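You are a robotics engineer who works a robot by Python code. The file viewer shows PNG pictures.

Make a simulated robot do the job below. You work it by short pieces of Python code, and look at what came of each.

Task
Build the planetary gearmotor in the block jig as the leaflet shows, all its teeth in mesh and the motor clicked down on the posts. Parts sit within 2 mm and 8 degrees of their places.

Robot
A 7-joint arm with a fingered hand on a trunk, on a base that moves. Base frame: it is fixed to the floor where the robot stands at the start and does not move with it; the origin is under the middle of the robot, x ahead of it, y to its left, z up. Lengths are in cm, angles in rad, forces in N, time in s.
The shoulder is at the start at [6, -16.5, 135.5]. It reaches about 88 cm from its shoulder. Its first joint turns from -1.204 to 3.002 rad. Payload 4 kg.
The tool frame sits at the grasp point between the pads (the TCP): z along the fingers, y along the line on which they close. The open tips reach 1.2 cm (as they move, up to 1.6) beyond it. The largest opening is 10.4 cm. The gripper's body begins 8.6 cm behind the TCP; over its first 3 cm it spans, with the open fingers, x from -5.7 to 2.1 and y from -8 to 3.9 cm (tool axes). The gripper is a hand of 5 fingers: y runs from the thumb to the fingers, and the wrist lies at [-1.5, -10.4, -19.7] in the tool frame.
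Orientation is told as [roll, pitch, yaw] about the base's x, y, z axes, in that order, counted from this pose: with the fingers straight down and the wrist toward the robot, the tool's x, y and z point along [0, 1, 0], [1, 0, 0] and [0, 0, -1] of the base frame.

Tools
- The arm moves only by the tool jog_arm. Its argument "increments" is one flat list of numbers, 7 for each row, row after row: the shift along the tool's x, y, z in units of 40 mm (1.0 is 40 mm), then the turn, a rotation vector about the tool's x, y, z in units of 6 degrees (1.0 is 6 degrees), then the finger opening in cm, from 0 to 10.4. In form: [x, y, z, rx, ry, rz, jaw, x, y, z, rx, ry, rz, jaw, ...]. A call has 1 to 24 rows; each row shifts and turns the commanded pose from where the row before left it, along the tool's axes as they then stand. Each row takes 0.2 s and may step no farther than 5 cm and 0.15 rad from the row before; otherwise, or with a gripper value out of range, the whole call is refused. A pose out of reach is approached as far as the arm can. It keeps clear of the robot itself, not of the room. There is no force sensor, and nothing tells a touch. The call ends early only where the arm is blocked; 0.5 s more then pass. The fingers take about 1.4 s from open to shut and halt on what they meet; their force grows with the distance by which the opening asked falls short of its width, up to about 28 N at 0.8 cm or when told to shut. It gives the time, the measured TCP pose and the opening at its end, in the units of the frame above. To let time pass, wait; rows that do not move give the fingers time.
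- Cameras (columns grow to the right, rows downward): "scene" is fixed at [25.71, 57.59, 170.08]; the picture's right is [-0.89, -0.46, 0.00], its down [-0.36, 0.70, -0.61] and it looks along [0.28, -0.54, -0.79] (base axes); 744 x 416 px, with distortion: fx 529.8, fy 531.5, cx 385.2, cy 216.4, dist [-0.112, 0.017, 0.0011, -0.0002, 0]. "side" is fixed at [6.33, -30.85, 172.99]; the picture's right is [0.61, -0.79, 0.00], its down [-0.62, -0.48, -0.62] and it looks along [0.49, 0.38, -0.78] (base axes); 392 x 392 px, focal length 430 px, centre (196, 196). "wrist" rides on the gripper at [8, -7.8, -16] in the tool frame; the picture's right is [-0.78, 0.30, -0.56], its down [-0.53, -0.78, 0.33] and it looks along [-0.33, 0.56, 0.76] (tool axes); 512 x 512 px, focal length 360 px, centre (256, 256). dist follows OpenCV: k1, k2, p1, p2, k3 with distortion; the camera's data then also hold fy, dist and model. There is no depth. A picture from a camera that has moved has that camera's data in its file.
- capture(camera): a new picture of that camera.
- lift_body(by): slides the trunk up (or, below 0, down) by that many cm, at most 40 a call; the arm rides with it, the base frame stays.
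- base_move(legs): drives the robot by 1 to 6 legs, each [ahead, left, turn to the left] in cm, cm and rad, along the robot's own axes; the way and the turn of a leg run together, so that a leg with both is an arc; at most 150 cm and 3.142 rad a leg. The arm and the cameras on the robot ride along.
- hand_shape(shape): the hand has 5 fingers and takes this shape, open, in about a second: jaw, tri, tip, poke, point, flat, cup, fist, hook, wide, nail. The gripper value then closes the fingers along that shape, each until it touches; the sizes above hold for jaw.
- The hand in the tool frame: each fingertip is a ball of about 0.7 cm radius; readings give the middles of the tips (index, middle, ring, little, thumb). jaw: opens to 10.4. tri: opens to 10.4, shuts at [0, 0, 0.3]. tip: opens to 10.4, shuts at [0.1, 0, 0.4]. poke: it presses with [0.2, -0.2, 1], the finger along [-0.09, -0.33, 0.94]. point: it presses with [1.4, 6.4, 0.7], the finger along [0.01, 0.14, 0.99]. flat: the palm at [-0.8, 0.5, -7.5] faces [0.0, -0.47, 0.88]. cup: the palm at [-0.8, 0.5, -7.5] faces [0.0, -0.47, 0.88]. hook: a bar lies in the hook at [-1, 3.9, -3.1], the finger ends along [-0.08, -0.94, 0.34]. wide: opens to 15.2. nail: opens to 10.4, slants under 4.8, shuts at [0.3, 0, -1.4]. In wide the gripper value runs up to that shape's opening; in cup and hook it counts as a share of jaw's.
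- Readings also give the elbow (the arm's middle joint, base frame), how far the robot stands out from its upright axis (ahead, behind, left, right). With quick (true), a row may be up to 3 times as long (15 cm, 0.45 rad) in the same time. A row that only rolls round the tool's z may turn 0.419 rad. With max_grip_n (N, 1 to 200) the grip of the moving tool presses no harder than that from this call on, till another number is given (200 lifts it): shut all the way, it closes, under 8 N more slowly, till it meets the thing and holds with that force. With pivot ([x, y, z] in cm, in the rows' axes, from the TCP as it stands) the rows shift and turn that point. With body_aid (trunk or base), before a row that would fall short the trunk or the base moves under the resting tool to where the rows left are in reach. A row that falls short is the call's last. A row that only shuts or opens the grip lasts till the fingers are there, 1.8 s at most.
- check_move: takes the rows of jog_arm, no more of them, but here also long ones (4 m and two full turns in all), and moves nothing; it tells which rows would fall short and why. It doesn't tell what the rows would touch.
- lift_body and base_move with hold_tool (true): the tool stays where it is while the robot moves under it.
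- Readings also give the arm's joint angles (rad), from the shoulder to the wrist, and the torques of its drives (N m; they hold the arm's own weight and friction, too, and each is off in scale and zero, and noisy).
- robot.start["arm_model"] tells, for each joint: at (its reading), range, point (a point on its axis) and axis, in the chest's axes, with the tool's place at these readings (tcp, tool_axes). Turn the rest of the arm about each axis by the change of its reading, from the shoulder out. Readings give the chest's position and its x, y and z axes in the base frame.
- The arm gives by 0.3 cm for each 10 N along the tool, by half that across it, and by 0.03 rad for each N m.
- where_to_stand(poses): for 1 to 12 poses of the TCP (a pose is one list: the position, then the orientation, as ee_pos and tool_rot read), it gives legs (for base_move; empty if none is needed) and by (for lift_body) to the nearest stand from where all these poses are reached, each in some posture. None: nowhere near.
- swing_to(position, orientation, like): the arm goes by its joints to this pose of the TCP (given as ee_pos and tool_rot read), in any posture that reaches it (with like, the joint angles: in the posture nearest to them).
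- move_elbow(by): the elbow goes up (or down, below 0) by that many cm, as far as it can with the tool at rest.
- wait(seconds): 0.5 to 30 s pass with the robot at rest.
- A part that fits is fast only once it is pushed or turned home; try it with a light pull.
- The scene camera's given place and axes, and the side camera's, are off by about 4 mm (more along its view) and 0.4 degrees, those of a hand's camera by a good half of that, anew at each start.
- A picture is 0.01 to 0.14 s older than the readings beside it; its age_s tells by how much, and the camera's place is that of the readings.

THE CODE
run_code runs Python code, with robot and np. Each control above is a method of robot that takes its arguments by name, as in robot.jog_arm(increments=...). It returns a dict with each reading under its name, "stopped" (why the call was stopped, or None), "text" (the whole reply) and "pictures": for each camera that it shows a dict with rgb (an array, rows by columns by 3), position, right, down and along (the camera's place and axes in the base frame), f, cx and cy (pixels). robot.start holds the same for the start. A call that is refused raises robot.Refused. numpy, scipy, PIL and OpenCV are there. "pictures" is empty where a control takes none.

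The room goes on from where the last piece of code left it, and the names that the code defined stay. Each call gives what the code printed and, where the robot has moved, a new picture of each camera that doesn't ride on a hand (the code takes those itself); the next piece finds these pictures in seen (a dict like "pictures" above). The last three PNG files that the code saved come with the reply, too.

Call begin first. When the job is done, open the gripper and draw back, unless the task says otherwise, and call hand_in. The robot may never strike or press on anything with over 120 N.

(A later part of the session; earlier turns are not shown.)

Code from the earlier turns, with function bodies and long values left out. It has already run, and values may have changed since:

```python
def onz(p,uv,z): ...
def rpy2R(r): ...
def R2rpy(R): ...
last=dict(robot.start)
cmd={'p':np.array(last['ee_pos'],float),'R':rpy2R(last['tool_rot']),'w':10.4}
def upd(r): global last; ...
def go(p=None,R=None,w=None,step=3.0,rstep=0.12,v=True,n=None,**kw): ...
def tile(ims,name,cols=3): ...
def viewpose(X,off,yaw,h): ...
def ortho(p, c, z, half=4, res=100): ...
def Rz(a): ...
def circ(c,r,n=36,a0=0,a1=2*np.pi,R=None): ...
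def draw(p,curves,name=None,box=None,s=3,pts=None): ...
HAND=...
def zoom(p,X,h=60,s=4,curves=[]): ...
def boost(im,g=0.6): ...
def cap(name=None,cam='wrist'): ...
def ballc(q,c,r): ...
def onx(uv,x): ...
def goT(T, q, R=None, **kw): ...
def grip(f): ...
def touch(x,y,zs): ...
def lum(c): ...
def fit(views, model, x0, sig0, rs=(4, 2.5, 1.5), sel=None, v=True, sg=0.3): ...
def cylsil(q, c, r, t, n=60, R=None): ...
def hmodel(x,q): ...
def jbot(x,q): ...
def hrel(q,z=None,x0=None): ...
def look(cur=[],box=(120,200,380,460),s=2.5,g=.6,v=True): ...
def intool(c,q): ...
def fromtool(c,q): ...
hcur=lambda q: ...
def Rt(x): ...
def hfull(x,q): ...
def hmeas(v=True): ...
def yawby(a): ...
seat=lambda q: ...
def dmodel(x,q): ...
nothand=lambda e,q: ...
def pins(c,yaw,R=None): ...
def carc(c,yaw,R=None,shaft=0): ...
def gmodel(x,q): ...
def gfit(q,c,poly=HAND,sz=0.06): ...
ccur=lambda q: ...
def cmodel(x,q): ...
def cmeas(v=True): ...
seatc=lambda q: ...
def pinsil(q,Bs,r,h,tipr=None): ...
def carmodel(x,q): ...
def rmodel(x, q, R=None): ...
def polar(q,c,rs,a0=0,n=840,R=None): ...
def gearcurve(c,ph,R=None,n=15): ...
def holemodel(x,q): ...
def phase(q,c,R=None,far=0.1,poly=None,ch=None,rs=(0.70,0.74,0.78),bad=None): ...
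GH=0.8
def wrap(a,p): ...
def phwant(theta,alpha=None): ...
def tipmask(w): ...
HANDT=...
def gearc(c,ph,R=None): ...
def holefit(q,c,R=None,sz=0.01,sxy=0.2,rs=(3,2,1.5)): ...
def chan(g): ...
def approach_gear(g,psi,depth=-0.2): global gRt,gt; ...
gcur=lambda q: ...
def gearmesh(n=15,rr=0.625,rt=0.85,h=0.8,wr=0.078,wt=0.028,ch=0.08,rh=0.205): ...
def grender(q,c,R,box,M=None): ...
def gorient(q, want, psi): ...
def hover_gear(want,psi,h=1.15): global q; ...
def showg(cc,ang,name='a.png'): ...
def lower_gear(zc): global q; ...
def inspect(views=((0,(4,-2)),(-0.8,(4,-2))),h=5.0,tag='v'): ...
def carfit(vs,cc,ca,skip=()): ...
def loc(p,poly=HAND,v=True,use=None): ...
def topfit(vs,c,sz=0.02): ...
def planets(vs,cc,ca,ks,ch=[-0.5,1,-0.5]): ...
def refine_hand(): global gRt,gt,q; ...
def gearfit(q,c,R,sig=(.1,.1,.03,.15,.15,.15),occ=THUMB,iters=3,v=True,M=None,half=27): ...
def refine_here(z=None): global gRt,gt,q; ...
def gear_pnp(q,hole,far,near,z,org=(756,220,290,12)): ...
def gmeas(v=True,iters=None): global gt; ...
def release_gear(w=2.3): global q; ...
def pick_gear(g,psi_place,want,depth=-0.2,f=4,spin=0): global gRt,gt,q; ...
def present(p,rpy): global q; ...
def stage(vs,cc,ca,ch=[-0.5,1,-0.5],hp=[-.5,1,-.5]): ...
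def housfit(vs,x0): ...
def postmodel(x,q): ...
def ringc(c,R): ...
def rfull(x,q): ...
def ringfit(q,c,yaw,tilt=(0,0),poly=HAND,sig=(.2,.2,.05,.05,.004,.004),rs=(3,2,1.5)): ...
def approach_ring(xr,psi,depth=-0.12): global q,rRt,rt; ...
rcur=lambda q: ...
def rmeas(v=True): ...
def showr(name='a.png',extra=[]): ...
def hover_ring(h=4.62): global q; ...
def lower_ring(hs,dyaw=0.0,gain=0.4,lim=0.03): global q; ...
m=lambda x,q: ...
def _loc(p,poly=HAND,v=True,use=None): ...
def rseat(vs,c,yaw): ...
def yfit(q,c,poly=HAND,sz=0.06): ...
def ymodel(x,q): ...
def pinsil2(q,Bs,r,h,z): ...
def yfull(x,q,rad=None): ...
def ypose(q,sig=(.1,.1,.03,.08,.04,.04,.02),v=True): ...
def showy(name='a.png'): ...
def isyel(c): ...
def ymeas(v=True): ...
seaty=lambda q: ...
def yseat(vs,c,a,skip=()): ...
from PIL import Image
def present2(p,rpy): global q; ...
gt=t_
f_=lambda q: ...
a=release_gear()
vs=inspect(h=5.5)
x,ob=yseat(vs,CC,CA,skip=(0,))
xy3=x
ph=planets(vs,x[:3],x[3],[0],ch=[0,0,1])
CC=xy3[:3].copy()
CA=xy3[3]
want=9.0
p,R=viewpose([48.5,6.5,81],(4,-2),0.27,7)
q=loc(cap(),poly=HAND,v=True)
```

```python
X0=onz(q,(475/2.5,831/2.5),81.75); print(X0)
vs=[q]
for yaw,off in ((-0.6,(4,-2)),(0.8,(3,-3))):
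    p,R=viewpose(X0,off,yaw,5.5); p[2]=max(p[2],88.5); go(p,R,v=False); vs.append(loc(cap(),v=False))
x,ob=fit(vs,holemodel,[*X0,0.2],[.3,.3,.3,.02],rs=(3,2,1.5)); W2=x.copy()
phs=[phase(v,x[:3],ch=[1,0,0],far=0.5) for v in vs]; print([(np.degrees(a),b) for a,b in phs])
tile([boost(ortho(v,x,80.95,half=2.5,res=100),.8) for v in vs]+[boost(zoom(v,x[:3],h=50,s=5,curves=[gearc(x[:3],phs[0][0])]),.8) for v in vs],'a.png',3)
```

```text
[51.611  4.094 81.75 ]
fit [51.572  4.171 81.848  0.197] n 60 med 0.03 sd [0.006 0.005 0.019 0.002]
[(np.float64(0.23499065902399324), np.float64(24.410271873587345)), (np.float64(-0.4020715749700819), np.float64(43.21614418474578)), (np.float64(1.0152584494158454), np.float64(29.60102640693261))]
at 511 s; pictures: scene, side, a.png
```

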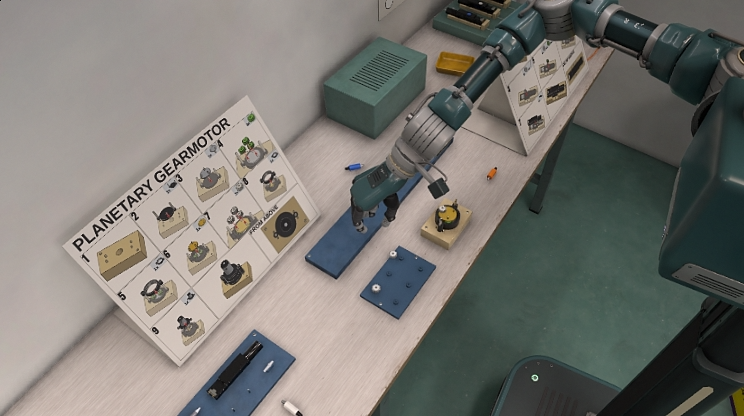

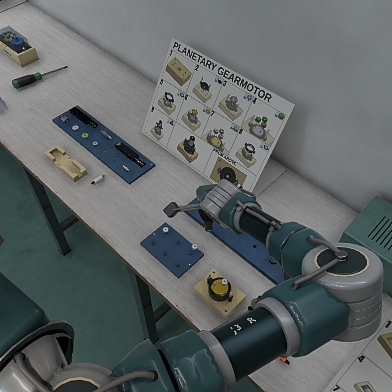

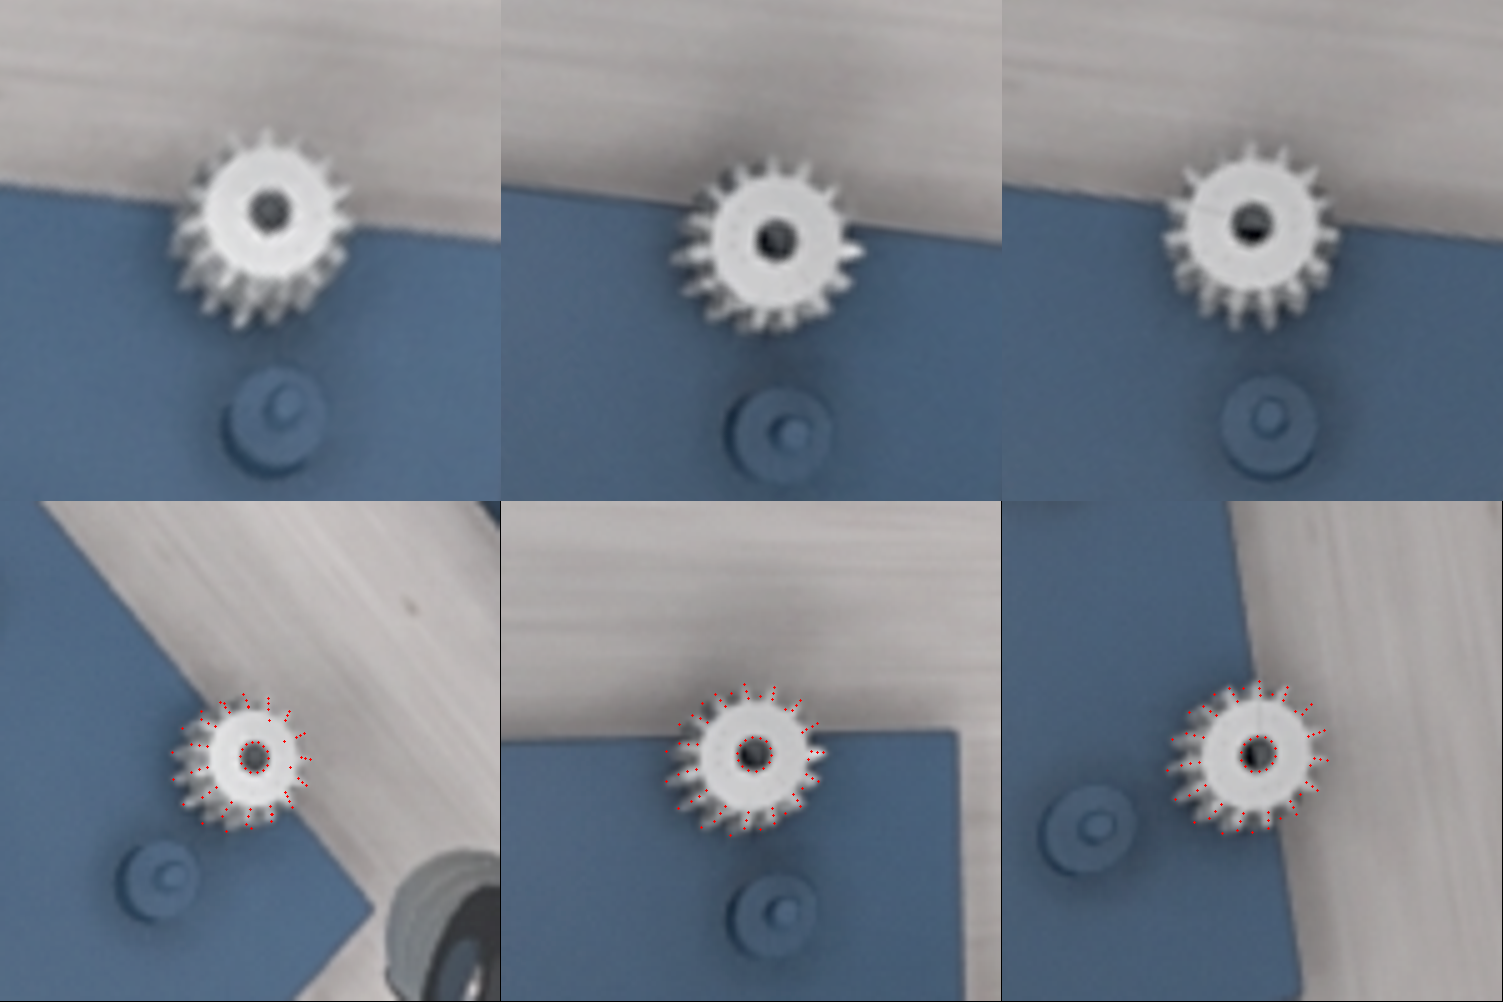

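```python
go([50.5,5,88.5],[0,0,0.3],v=False)
r=robot.hand_shape(shape='nail'); upd(r); cmd['w']=10.4; print(last['width'],last['fingertips'])
ims=[]
for w_ in (4.0,2.7,1.6,0.5):
    go(w=w_,v=False); upd(robot.wait(seconds=0.7)); print(w_,last['width'],last['fingertips']); q=loc(cap(),v=False)
    ims.append(boost(draw(q,[ballc(q,fromtool(t,q),0.65) if 0 else fromtool(t,q)[None] for t in (last['fingertips'][0],last['fingertips'][4])],box=(190,220,370,400),s=4),.7))
tile(ims,'a.png',2)
```

```text
9.63 [[-0.03, 5.54, 0.26], [-0.78, -0.24, -4.68], [-2.53, -0.72, -5.5], [-3.74, -0.86, -6.25], [0.0, -5.91, 0.2]]
4.0 4.08 [[0.11, 2.72, -1.43], [-0.78, -0.24, -4.68], [-2.53, -0.72, -5.5], [-3.74, -0.86, -6.25], [0.0, -2.8, -1.46]]
2.7 2.83 [[0.19, 2.06, -1.41], [-0.95, -0.35, -4.83], [-2.53, -0.72, -5.5], [-3.59, -0.83, -6.17], [0.2, -2.23, -1.48]]
1.6 1.63 [[0.34, 1.43, -1.42], [-0.94, -0.39, -4.68], [-2.47, -0.69, -5.52], [-3.59, -0.83, -6.17], [0.26, -1.58, -1.51]]
0.5 0.63 [[0.39, 1.01, -1.43], [-0.9, -0.35, -4.7], [-2.49, -0.67, -5.54], [-3.72, -0.79, -6.19], [0.15, -1.04, -1.55]]
at 522 s; pictures: scene, side, a.png
```

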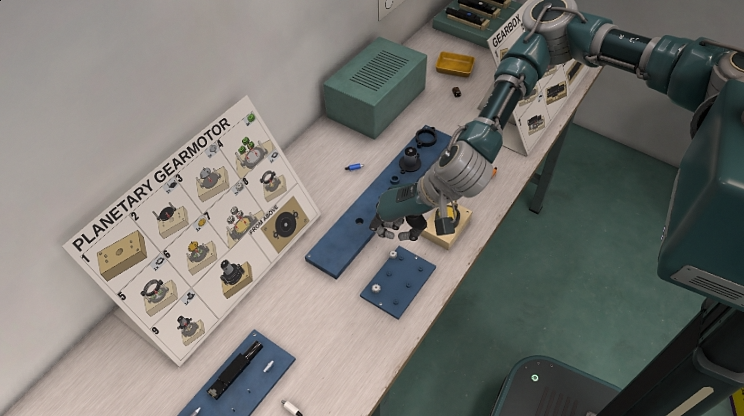

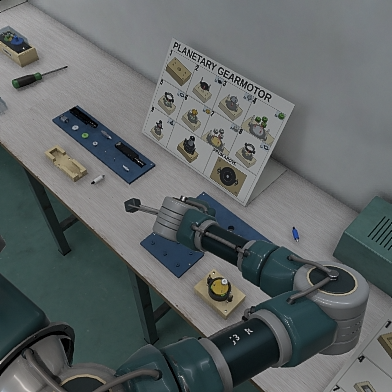

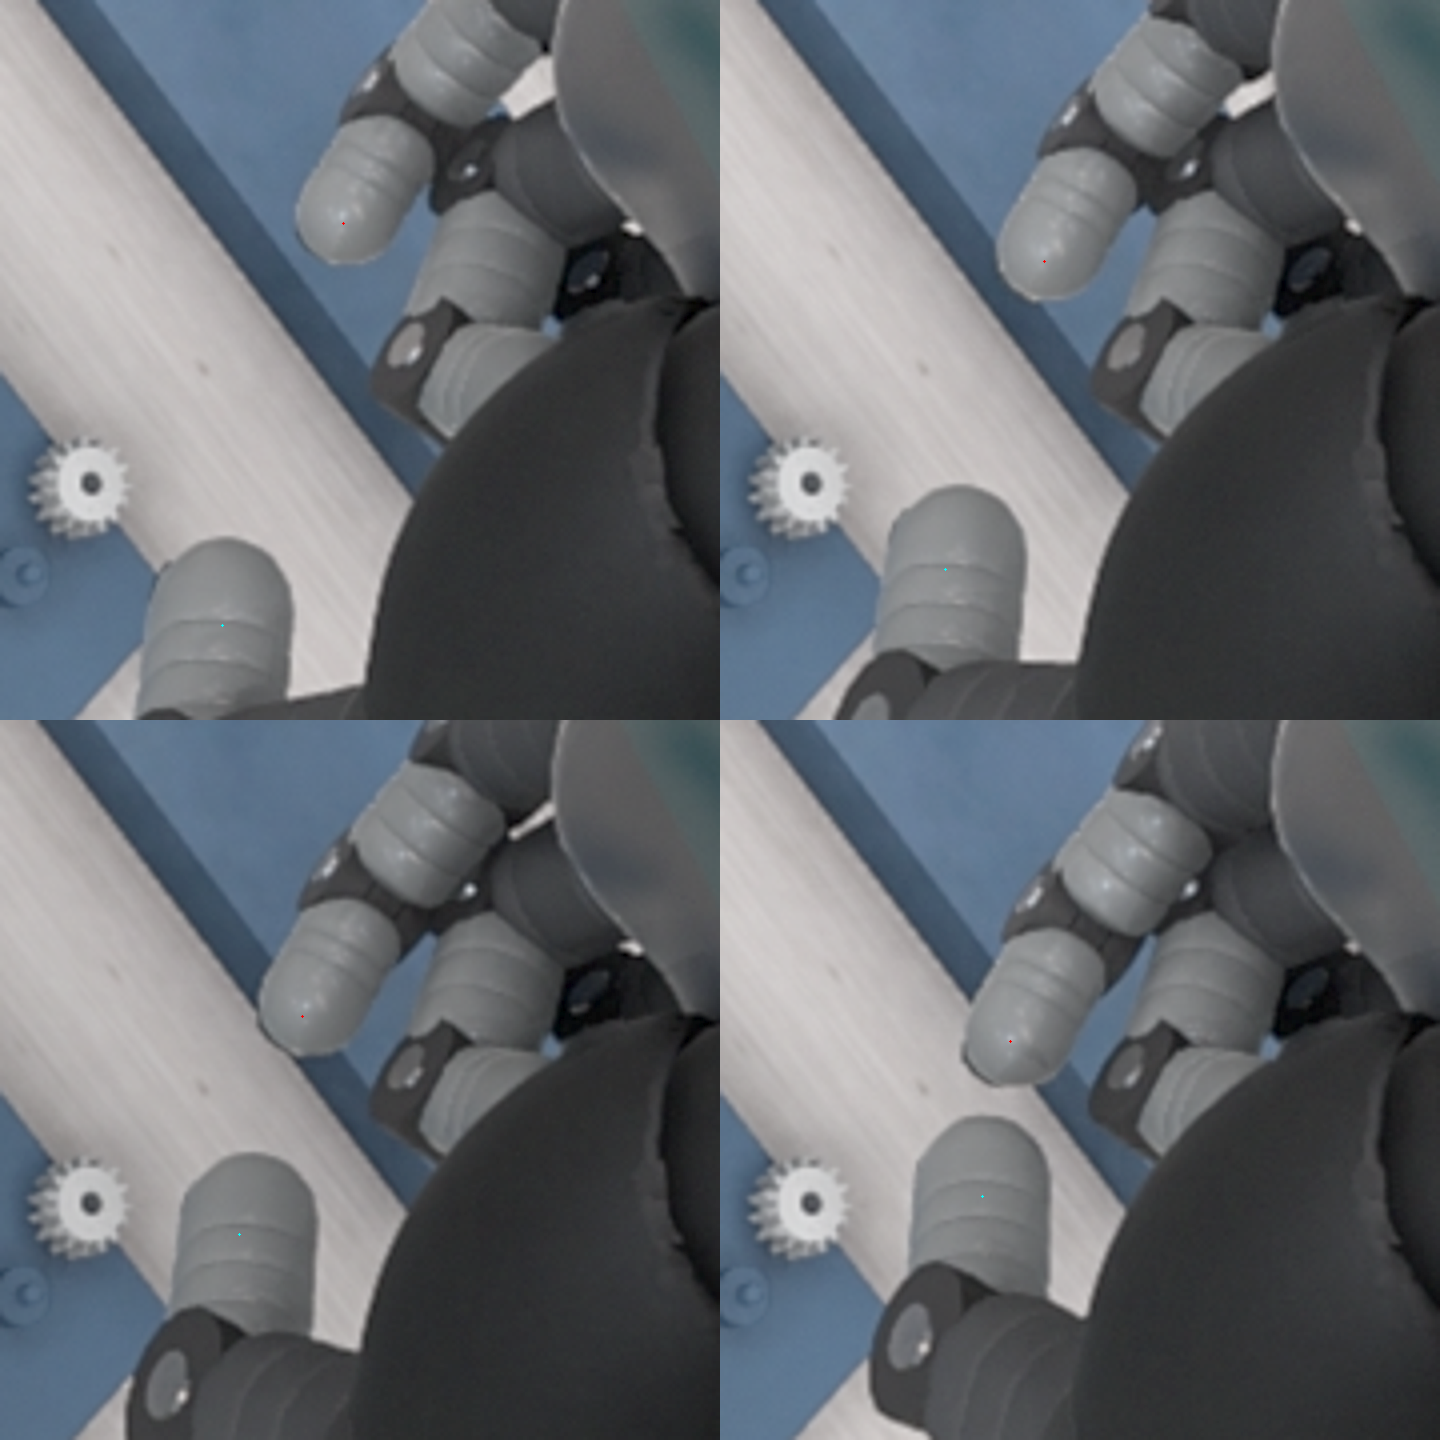

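```python
r=robot.hand_shape(shape='tip'); upd(r); cmd['w']=10.4; go(w=2.9,v=False)
def approach_flat(c,psi,zs,tx=0.05,ty=0.0):
    global q,gt
    R=rpy2R([0,0,psi]); depth=zs+1.01+0.02-c[2]; tgt=np.array([tx,ty,depth]); print('depth',depth)
    go(c+[0.1,0.05,6.5],R,w=2.9,v=False); go(c+[0.1,0.05,1.9],step=1.5,v=False)
    q=loc(cap(),poly=HANDT,v=False); goT(c-R@tgt+[0,0,0.2],q,R,step=0.6,v=False)
    for it in range(8):
        q=loc(cap(),poly=HANDT,v=False); x,n=holefit(q,c); e=intool(x,q)-tgt; print('err',e,'seen',x-c,n,'T',q['T'],'T-cmd',q['T']-q['cp'])
        if abs(e[2])<0.03 and abs(e[0])<0.03 and abs(e[1])<0.08: break
        go(cmd['p']+0.6*q['R']@e,v=False)
    gt=intool(x,q); return q
cW=np.array([51.575,4.17,81.82])
q=approach_flat(cW,np.radians(-56.7),80.95,ty=0.03)
print(last['fingertips'])
Image.fromarray(boost(draw(q,[gearc(fromtool(gt,q),np.radians(0.3))],box=(170,250,310,390),s=6),.9)).save('a.png')
```

```text
depth 0.1600000000000108
err [0.034 0.104 0.117] seen [ 0.008 -0.01   0.   ] 20 T [51.439  4.226 82.097] T-cmd [-0.203  0.039 -0.129]
err [0.02  0.1   0.124] seen [ 0.011 -0.014  0.   ] 20 T [51.457  4.225 82.104] T-cmd [-0.236  0.08  -0.052]
err [-0.069  0.011  0.054] seen [ 0.006 -0.016  0.   ] 20 T [51.574  4.198 82.034] T-cmd [-0.162  0.096 -0.047]
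err [-0.054 -0.031  0.052] seen [ 0.    -0.008  0.   ] 20 T [51.579  4.162 82.032] T-cmd [-0.126  0.089 -0.017]
err [-0.044 -0.022  0.045] seen [ 0.    -0.012  0.   ] 20 T [51.566  4.161 82.025] T-cmd [-0.102  0.09   0.007]
err [-0.048 -0.001  0.036] seen [ 0.005 -0.015  0.   ] 20 T [51.562  4.178 82.016] T-cmd [-0.077  0.11   0.025]
err [0.025 0.02  0.032] seen [ 0.006 -0.008  0.   ] 20 T [51.49   4.161 82.012] T-cmd [-0.124  0.108  0.043]
err [ 0.033 -0.021  0.033] seen [-0.003 -0.01   0.   ] 20 T [51.497  4.121 82.013] T-cmd [-0.137  0.07   0.063]
[[0.02, 2.06, 0.39], [-0.9, -0.35, -4.7], [-2.49, -0.67, -5.54], [-3.64, -0.79, -6.28], [-0.01, -2.18, 0.29]]
at 535 s; pictures: scene, side, a.png
```

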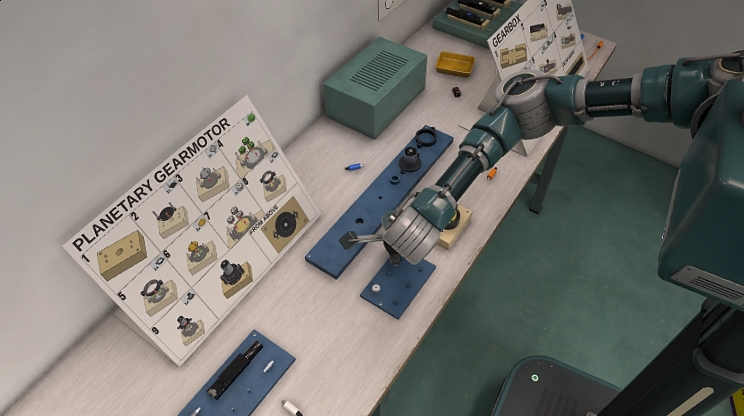

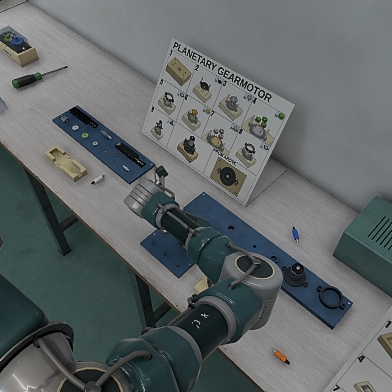

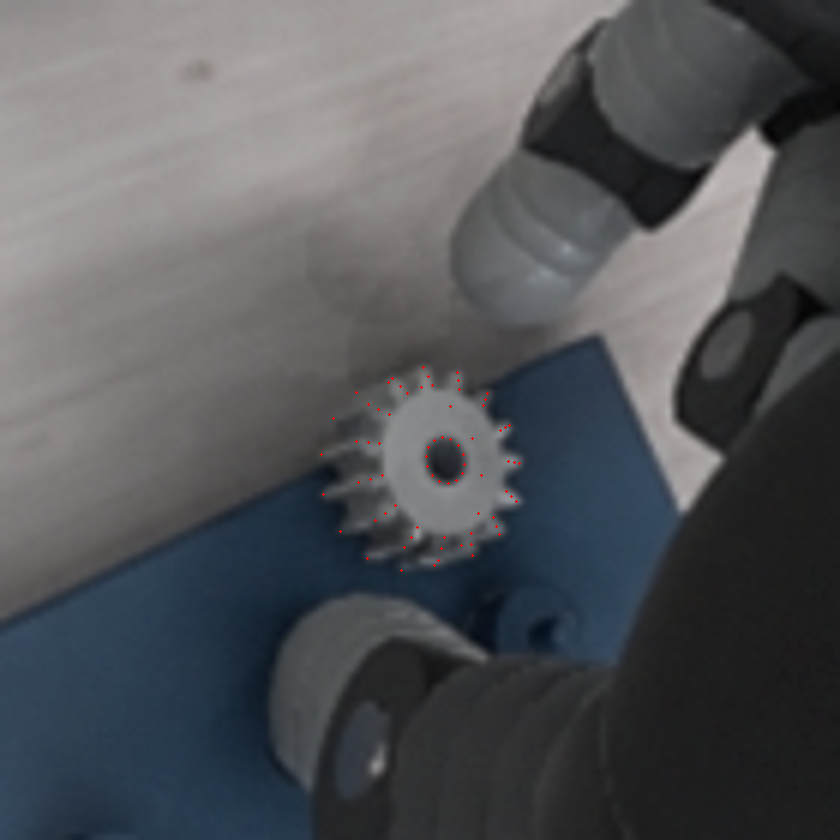

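```python
go(cmd['p']+[0,0,0.12],v=False)
for it in range(6):
    q=loc(cap(),poly=HANDT,v=False); x,n=holefit(q,cW); g=intool(x,q); e=g-[0.035,0.03,g[2]]; print('g',g,'T',q['T'],'T-cmd',q['T']-q['cp'])
    if abs(e[0])<0.03 and abs(e[1])<0.08: break
    go(cmd['p']+0.6*q['R']@e,v=False)
gt=g; gRt=q['R'].T@Rz(np.radians(0.3))
f_=lambda q:boost(draw(q,[gearc(fromtool(gt,q),0,q['R']@gRt)],box=(200,270,290,370),s=6),.9)
ims=[f_(q)]
go(w=2.1,v=False,max_grip_n=2.5); upd(robot.wait(seconds=0.5)); q=loc(cap(),poly=HANDT,v=False); ims.append(f_(q)); print(last['width'],last['fingertips'],q['T']-q['cp'])
tile(ims,'a.png',2)
```

```text
g [0.11  0.012 0.203] T [51.483  4.11  82.023] T-cmd [-0.161  0.037 -0.028]
g [ 0.119 -0.001  0.197] T [51.48   4.092 82.017] T-cmd [-0.195 -0.014 -0.033]
g [-0.038 -0.033  0.183] T [51.635  4.148 82.003] T-cmd [-0.073 -0.002 -0.048]
g [-0.014  0.058  0.238] T [51.554  4.212 82.058] T-cmd [-0.096  0.055  0.007]
g [0.    0.041 0.242] T [51.556  4.184 82.062] T-cmd [-0.079  0.057  0.012]
g [0.039 0.031 0.163] T [51.525  4.164 81.983] T-cmd [-0.096  0.054 -0.067]
2.35 [[-0.02, 1.79, 0.42], [-0.76, -0.41, -4.67], [-2.49, -0.67, -5.54], [-3.64, -0.79, -6.28], [0.0, -1.77, 0.33]] [-0.111  0.022 -0.051]
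at 541 s; pictures: scene, side, a.png
```

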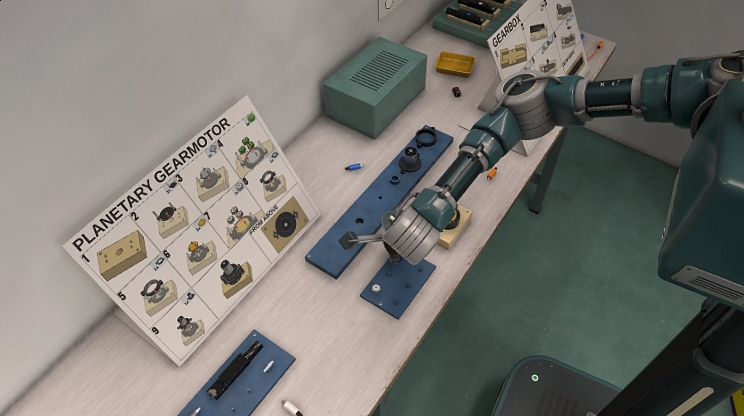

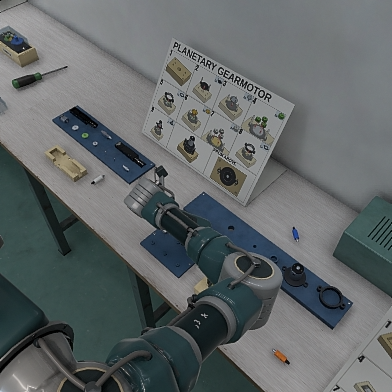

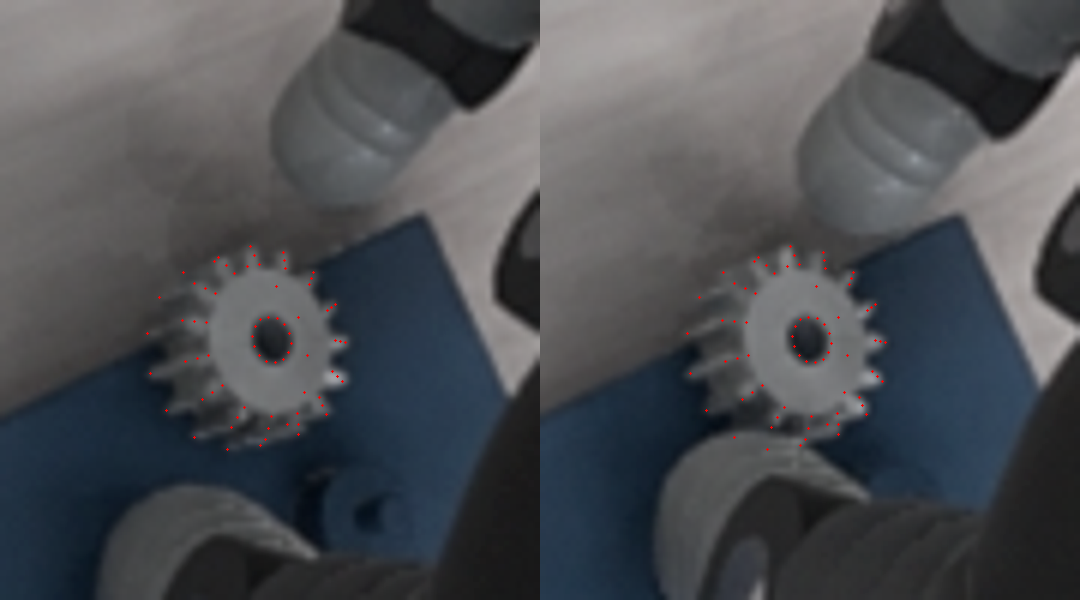

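```python
grip(2.5); q=loc(cap(),poly=HANDT,v=False); ims=[f_(q)]
upd(robot.wait(seconds=0.7)); q=loc(cap(),poly=HANDT,v=False); ims.append(f_(q)); print(last['width'],last['fingertips'],q['T']-q['cp'])
tile(ims,'a.png',2)
```

```text
grip 2.5 w 1.09 [[0.02, 1.15, 0.36], [-0.81, -0.29, -5.04], [-2.51, -0.73, -5.9], [-3.66, -0.77, -6.52], [0.04, -1.62, 0.38]] None
1.15 [[0.02, 1.15, 0.36], [-0.82, -0.34, -5.27], [-2.51, -0.73, -5.9], [-3.66, -0.77, -6.52], [0.04, -1.62, 0.38]] [-0.152  0.086 -0.01 ]
at 543 s; pictures: scene, side, a.png
```

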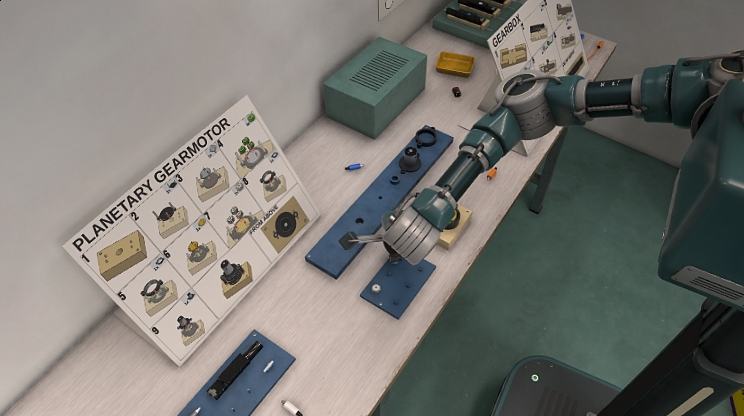

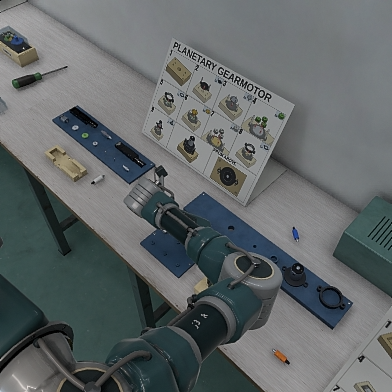

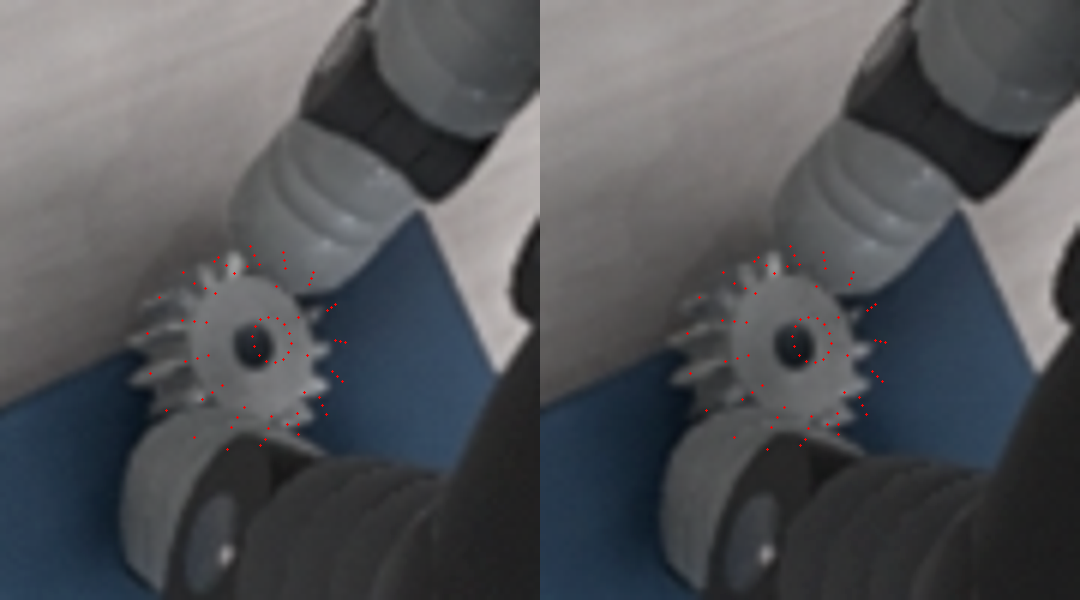

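```python
go(cmd['p']+[0,0,0.3],step=0.1,v=False); upd(robot.wait(seconds=0.5)); q=loc(cap(),poly=HANDT,v=False); ims=[f_(q)]; print(last['width'],last['fingertips'],q['T']-q['cp'])
if last['width']>1.0:
    go(cmd['p']+[-0.6,0.9,0.4],step=0.3,v=False); upd(robot.wait(seconds=0.5)); q=loc(cap(),poly=HANDT,v=False); ims.append(f_(q)); print(last['width'],last['fingertips'],q['T']-q['cp'])
tile(ims,'a.png',2)
```

```text
1.11 [[0.02, 1.15, 0.36], [-0.82, -0.34, -5.27], [-2.51, -0.73, -5.9], [-3.66, -0.77, -6.52], [0.02, -1.41, 0.21]] [-0.156  0.014 -0.129]
0.74 [[0.14, 0.85, 0.4], [-0.82, -0.34, -5.27], [-2.51, -0.73, -5.9], [-3.54, -0.69, -6.64], [0.09, -1.07, 0.2]] [-0.186  0.069 -0.131]
at 546 s; pictures: scene, side, a.png
```

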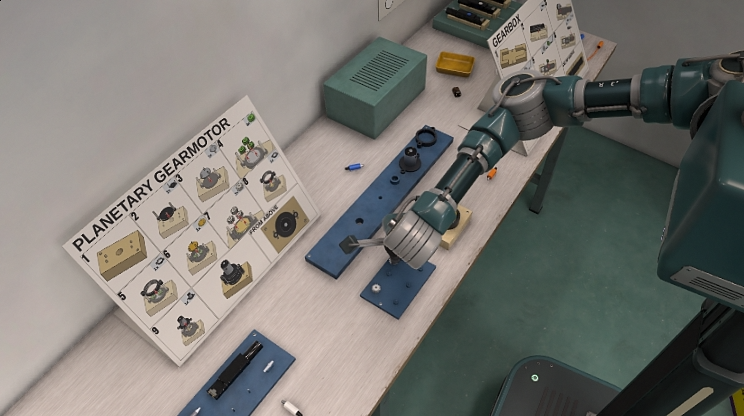

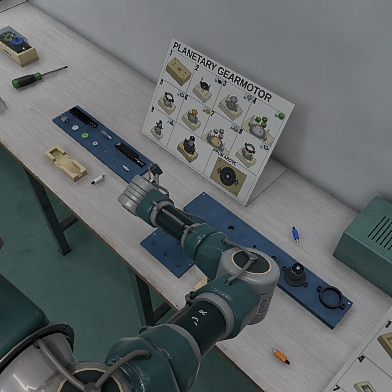

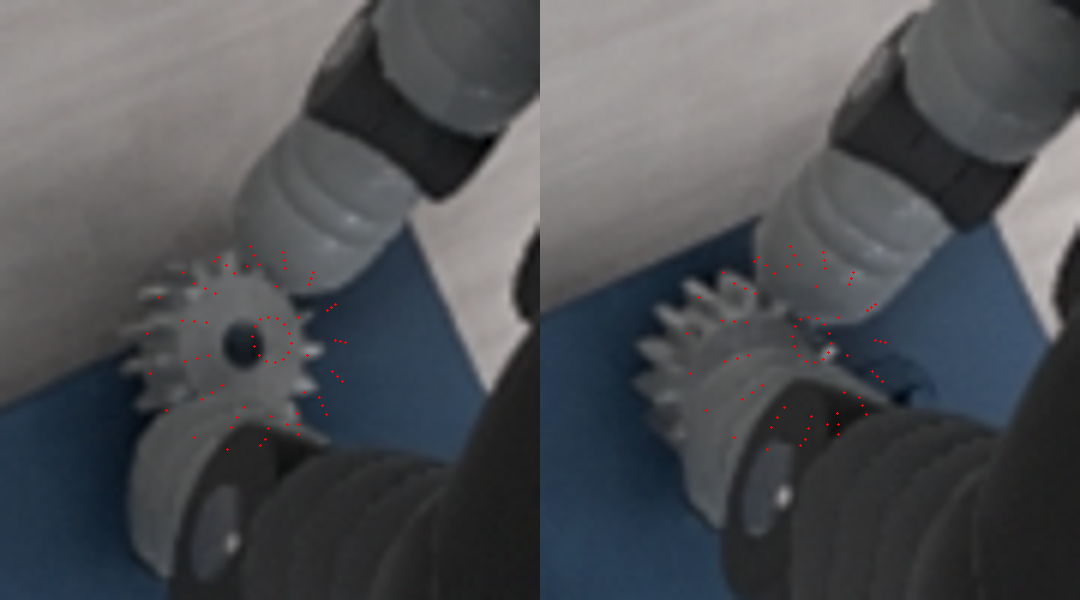

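```python
upd(robot.wait(seconds=0.5)); q=loc(cap(),poly=HANDT,v=False); print(last['width'],last['fingertips'],q['T'])
a=boost(draw(q,[],box=(190,260,300,380),s=8),.6)
s_=cap(cam='scene'); b=boost(draw(s_,[],box=(360,230,420,295),s=14),.7)
tile([a,b],'a.png',2)
```

```text
0.67 [[0.1, 0.8, 0.3], [-0.82, -0.34, -5.27], [-2.51, -0.73, -5.9], [-3.54, -0.69, -6.64], [0.01, -1.02, 0.32]] [50.827  5.075 82.632]
at 547 s; pictures: scene, side, a.png
```

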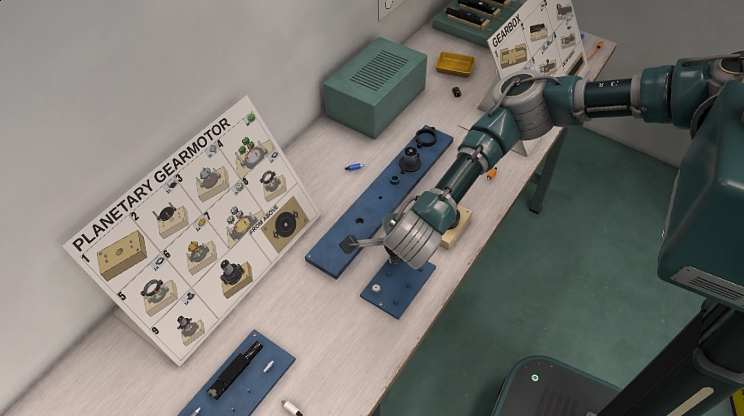

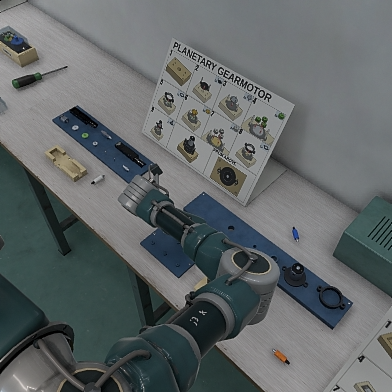

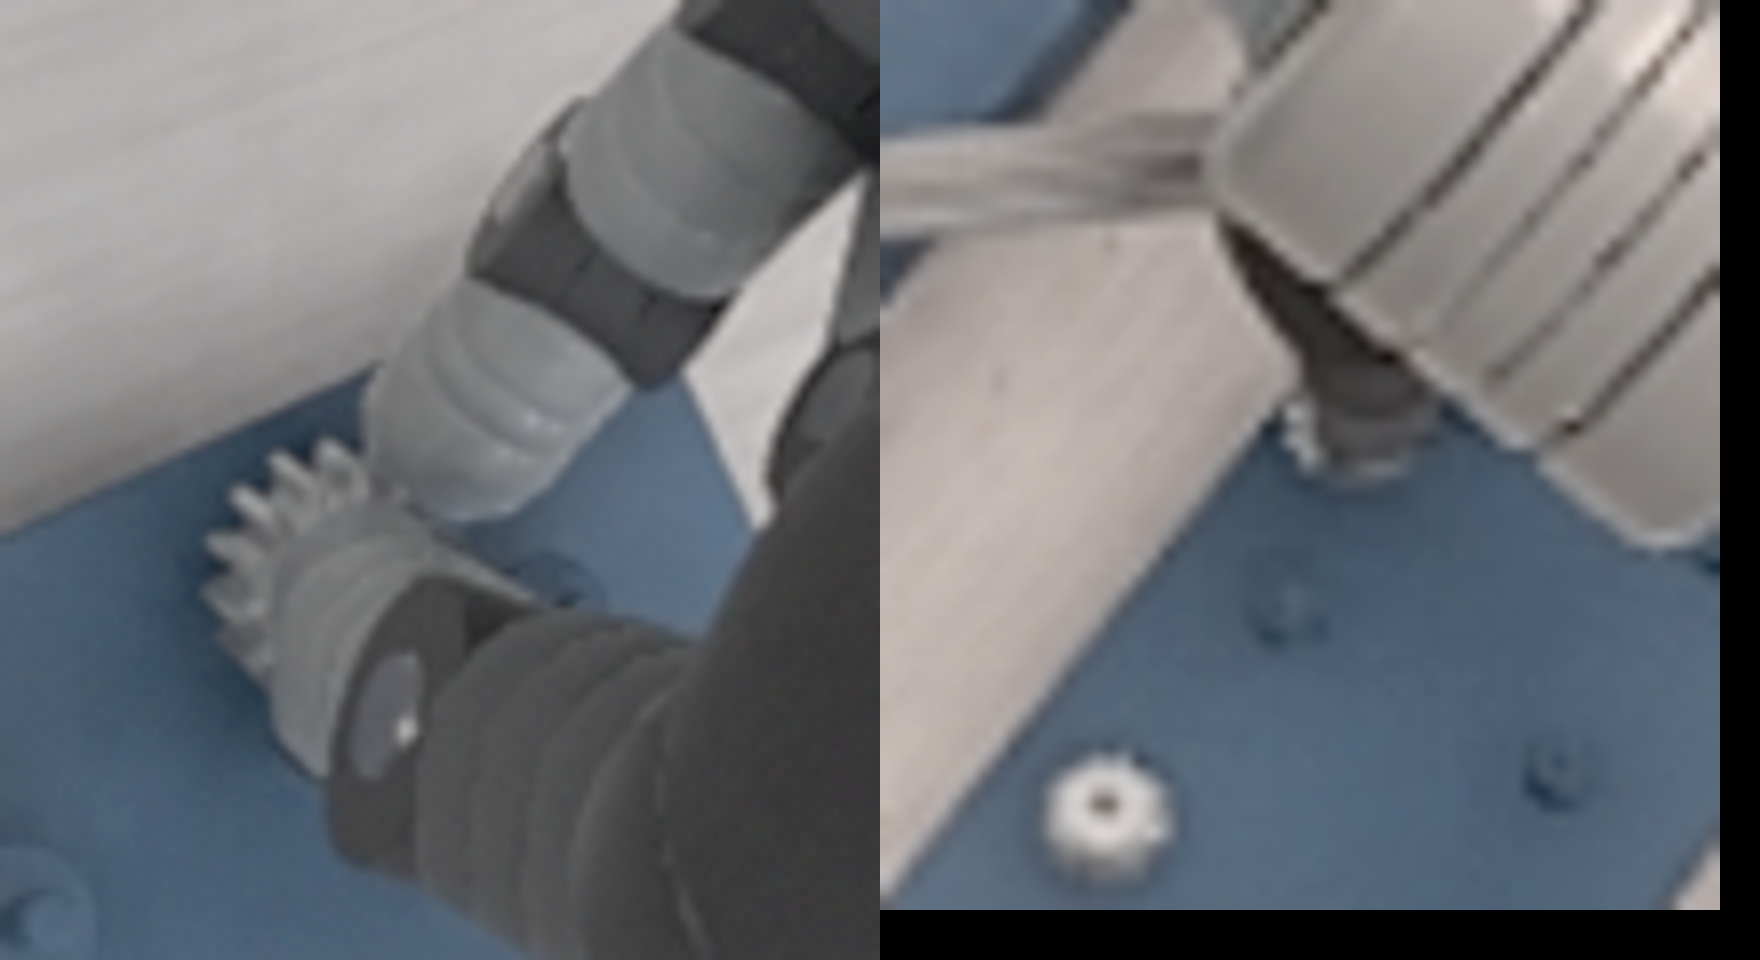

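```python
go(w=3.2,v=False); upd(robot.wait(seconds=0.5)); q=loc(cap(),poly=HANDT,v=False); a=boost(draw(q,[],box=(190,260,300,380),s=4.2),.6)
go(cmd['p']+[0,0,2],step=0.5,v=False)
X0=np.array([50.6,5.3,81.8]); vs=[]
for yaw,off in ((-0.8,(4,-2)),(0.4,(3,-3))):
    p,R=viewpose(X0,off,yaw,5.5); p[2]=max(p[2],87.5); go(p,R,v=False); vs.append(loc(cap(),v=False))
tile([a]+[boost(ortho(v,X0,81.8,half=2.5,res=100),.8) for v in vs],'a.png',3)
```

```text
at 553 s; pictures: scene, side, a.png
```

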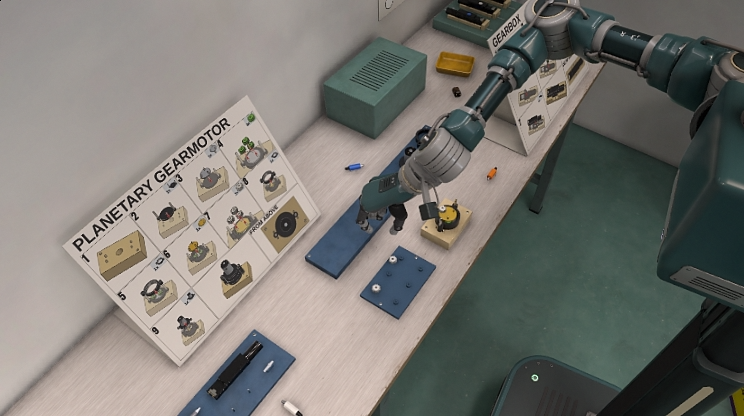

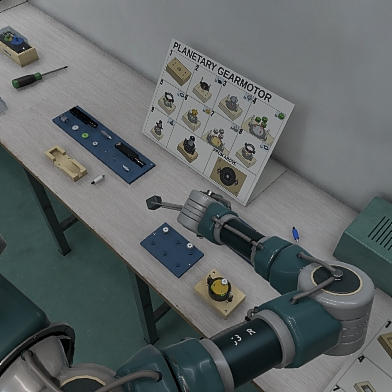

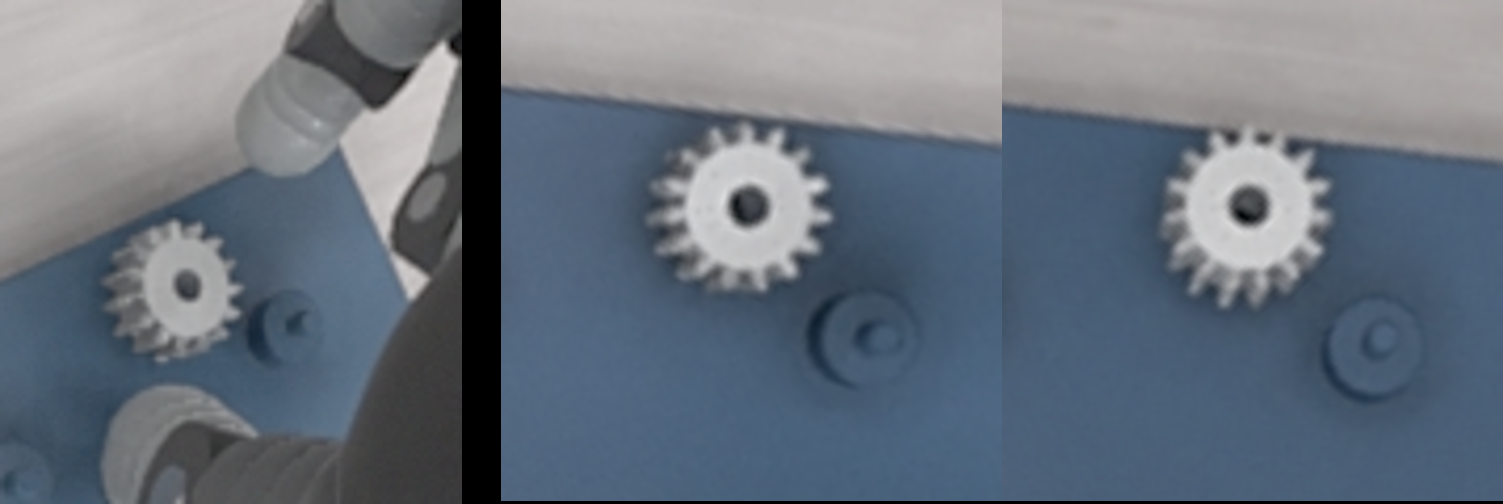

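```python
x,ob=fit(vs,holemodel,[51.05,5.32,81.82,0.2],[.3,.3,.3,.02],rs=(3,2,1.5)); cW=np.array([x[0],x[1],81.82])
dest=np.array([48.3,6.4]); d=dest-cW[:2]; psi=np.arctan2(-d[1],-d[0]); print(np.degrees(psi))
R=rpy2R([0,0,psi]); go(cW+[0.1,0.05,5],R,w=2.9,v=False); go(cW+[0.1,0.05,1.9],step=1.5,v=False)
q=loc(cap(),poly=HANDT,v=False); goT(cW-R@[0.04,0,0.28],q,R,step=0.5,v=False)
q=loc(cap(),poly=HANDT,v=False); print(intool(cW,q),q['T']-q['cp'])
go(w=1.9,v=False); upd(robot.wait(seconds=0.5))
ims=[]; u=np.r_[d/np.linalg.norm(d),0]; g=np.array([0.04,0.0,0.28])
for k in range(5):
    q=loc(cap(),poly=HANDT,v=False); c=fromtool(g,q); c[2]=81.82; x,n=holefit(q,c,rs=(4,2.5,1.5)); g=intool(x,q); print(x,n,g,q['T']-q['cp'],last['width'])
    ims.append(boost(draw(q,[circ(x,0.2,14)[0]],box=(200,270,290,370),s=3.5),.8))
    if k==4 or abs(g[0])>0.45: break
    go(cmd['p']+0.7*u+q['R']@[1.0*(g[0]-0.04),0,0],step=0.2,v=False)
tile(ims,'a.png',5); cW=x.copy()
```

```text
fit [51.039  5.334 81.827  0.2  ] n 40 med 0.04 sd [0.006 0.007 0.026 0.003]
-21.269439605269817
[ 0.034 -0.098  0.351] [-0.193 -0.061 -0.039]
[51.045  5.306 81.82 ] 20 [ 0.013 -0.082  0.347] [-0.193 -0.062 -0.042] 2.03
[50.646  5.389 81.82 ] 20 [-0.05   0.231  0.245] [-0.198 -0.034 -0.145] 2.03
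[49.938  5.576 81.82 ] 20 [-0.098  0.248  0.249] [-0.218  0.033 -0.139] 2.03
[49.292  5.733 81.82 ] 20 [-0.1    0.245  0.246] [-0.157  0.065 -0.142] 2.07
[48.57   5.821 81.82 ] 20 [0.008 0.227 0.255] [-0.199 -0.077 -0.133] 2.07
at 565 s; pictures: scene, side, a.png
```

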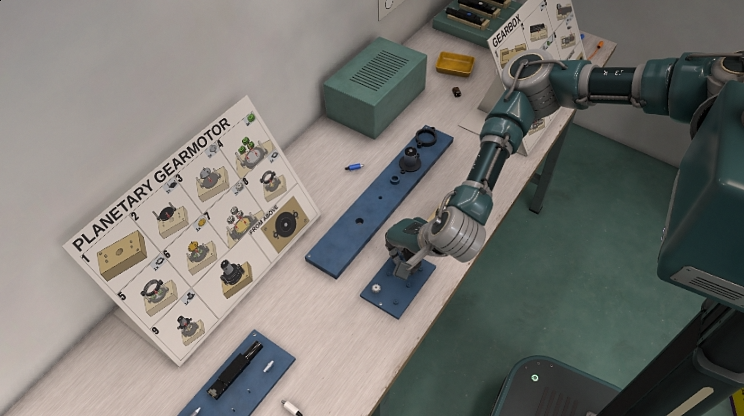

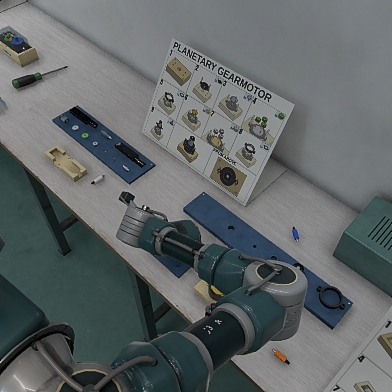

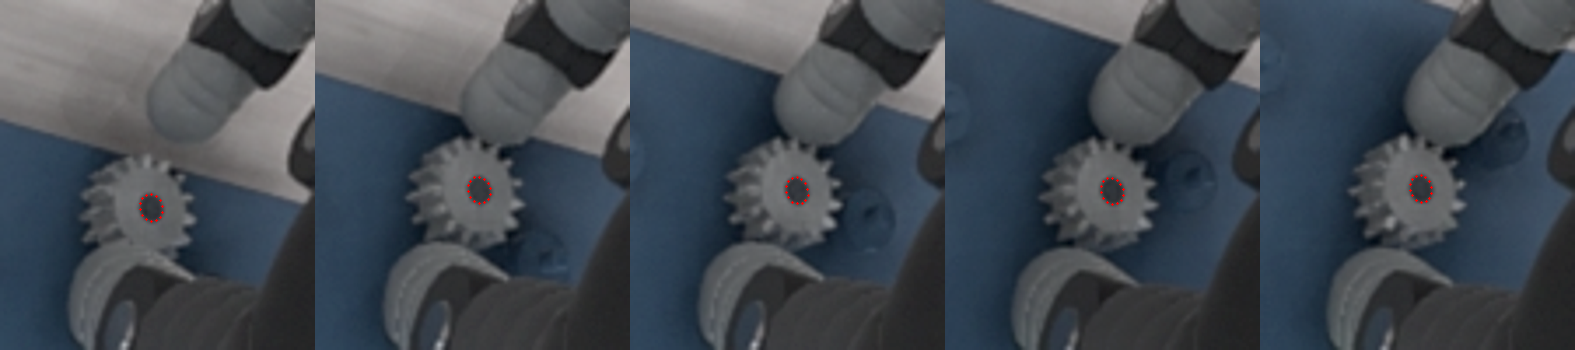

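```python
go(w=3.0,v=False); go(cmd['p']+[0,0,1.5],step=0.5,v=False); go(cmd['p']+[0,0,4],v=False)
vs=[]
for yaw,off in ((-0.5,(4,-2)),(0.3,(3,-3))):
    p,R=viewpose(cW,off,yaw,5.5); p[2]=max(p[2],87.5); go(p,R,v=False); vs.append(loc(cap(),v=False))
x,ob=fit(vs,holemodel,[*cW,0.2],[.3,.3,.3,.02],rs=(3,2,1.5)); cW=np.array([x[0],x[1],81.82])
r_=[phase(v,cW,ch=[1,0,0],far=0.5) for v in vs]; phW=np.degrees(np.angle(sum(a*np.exp(15j*p) for p,a in r_))/15); print('phase',phW,r_)
r=robot.hand_shape(shape='nail'); upd(r); cmd['w']=10.4; go(w=2.8,v=False)
psi=20-wrap(9-phW,24); psi=-6+wrap(psi+6,24); print('psi',psi)
R=rpy2R([0,0,np.radians(psi)]); NT=np.array([0.27,-0.07,0])
go(cW-R@NT+[0.1,0.05,3],R,v=False); go(cW-R@NT+[0.1,0.05,0.6],step=1,v=False)
q=loc(cap(),poly=HANDT,v=False); print(intool(cW,q),q['T']-q['cp'],last['fingertips'])
Image.fromarray(boost(draw(q,[gearc(cW,np.radians(phW))],box=(190,240,350,420),s=5),.8)).save('a.png')
```

```text
fit [48.561  5.833 81.868  0.197] n 40 med 0.04 sd [0.009 0.01  0.041 0.003]
phase -5.775863171881958 [(np.float64(-0.10398711334876855), np.float64(66.41067333726322)), (np.float64(-0.09729754173681314), np.float64(60.15344944424905))]
psi 5.224136828118041
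[0.394 0.019 0.511] [-0.176 -0.182 -0.089] [[0.23, 2.07, -1.47], [-0.91, -0.36, -4.74], [-2.53, -0.71, -5.47], [-3.64, -0.89, -6.19], [0.25, -2.22, -1.46]]
at 575 s; pictures: scene, side, a.png
```

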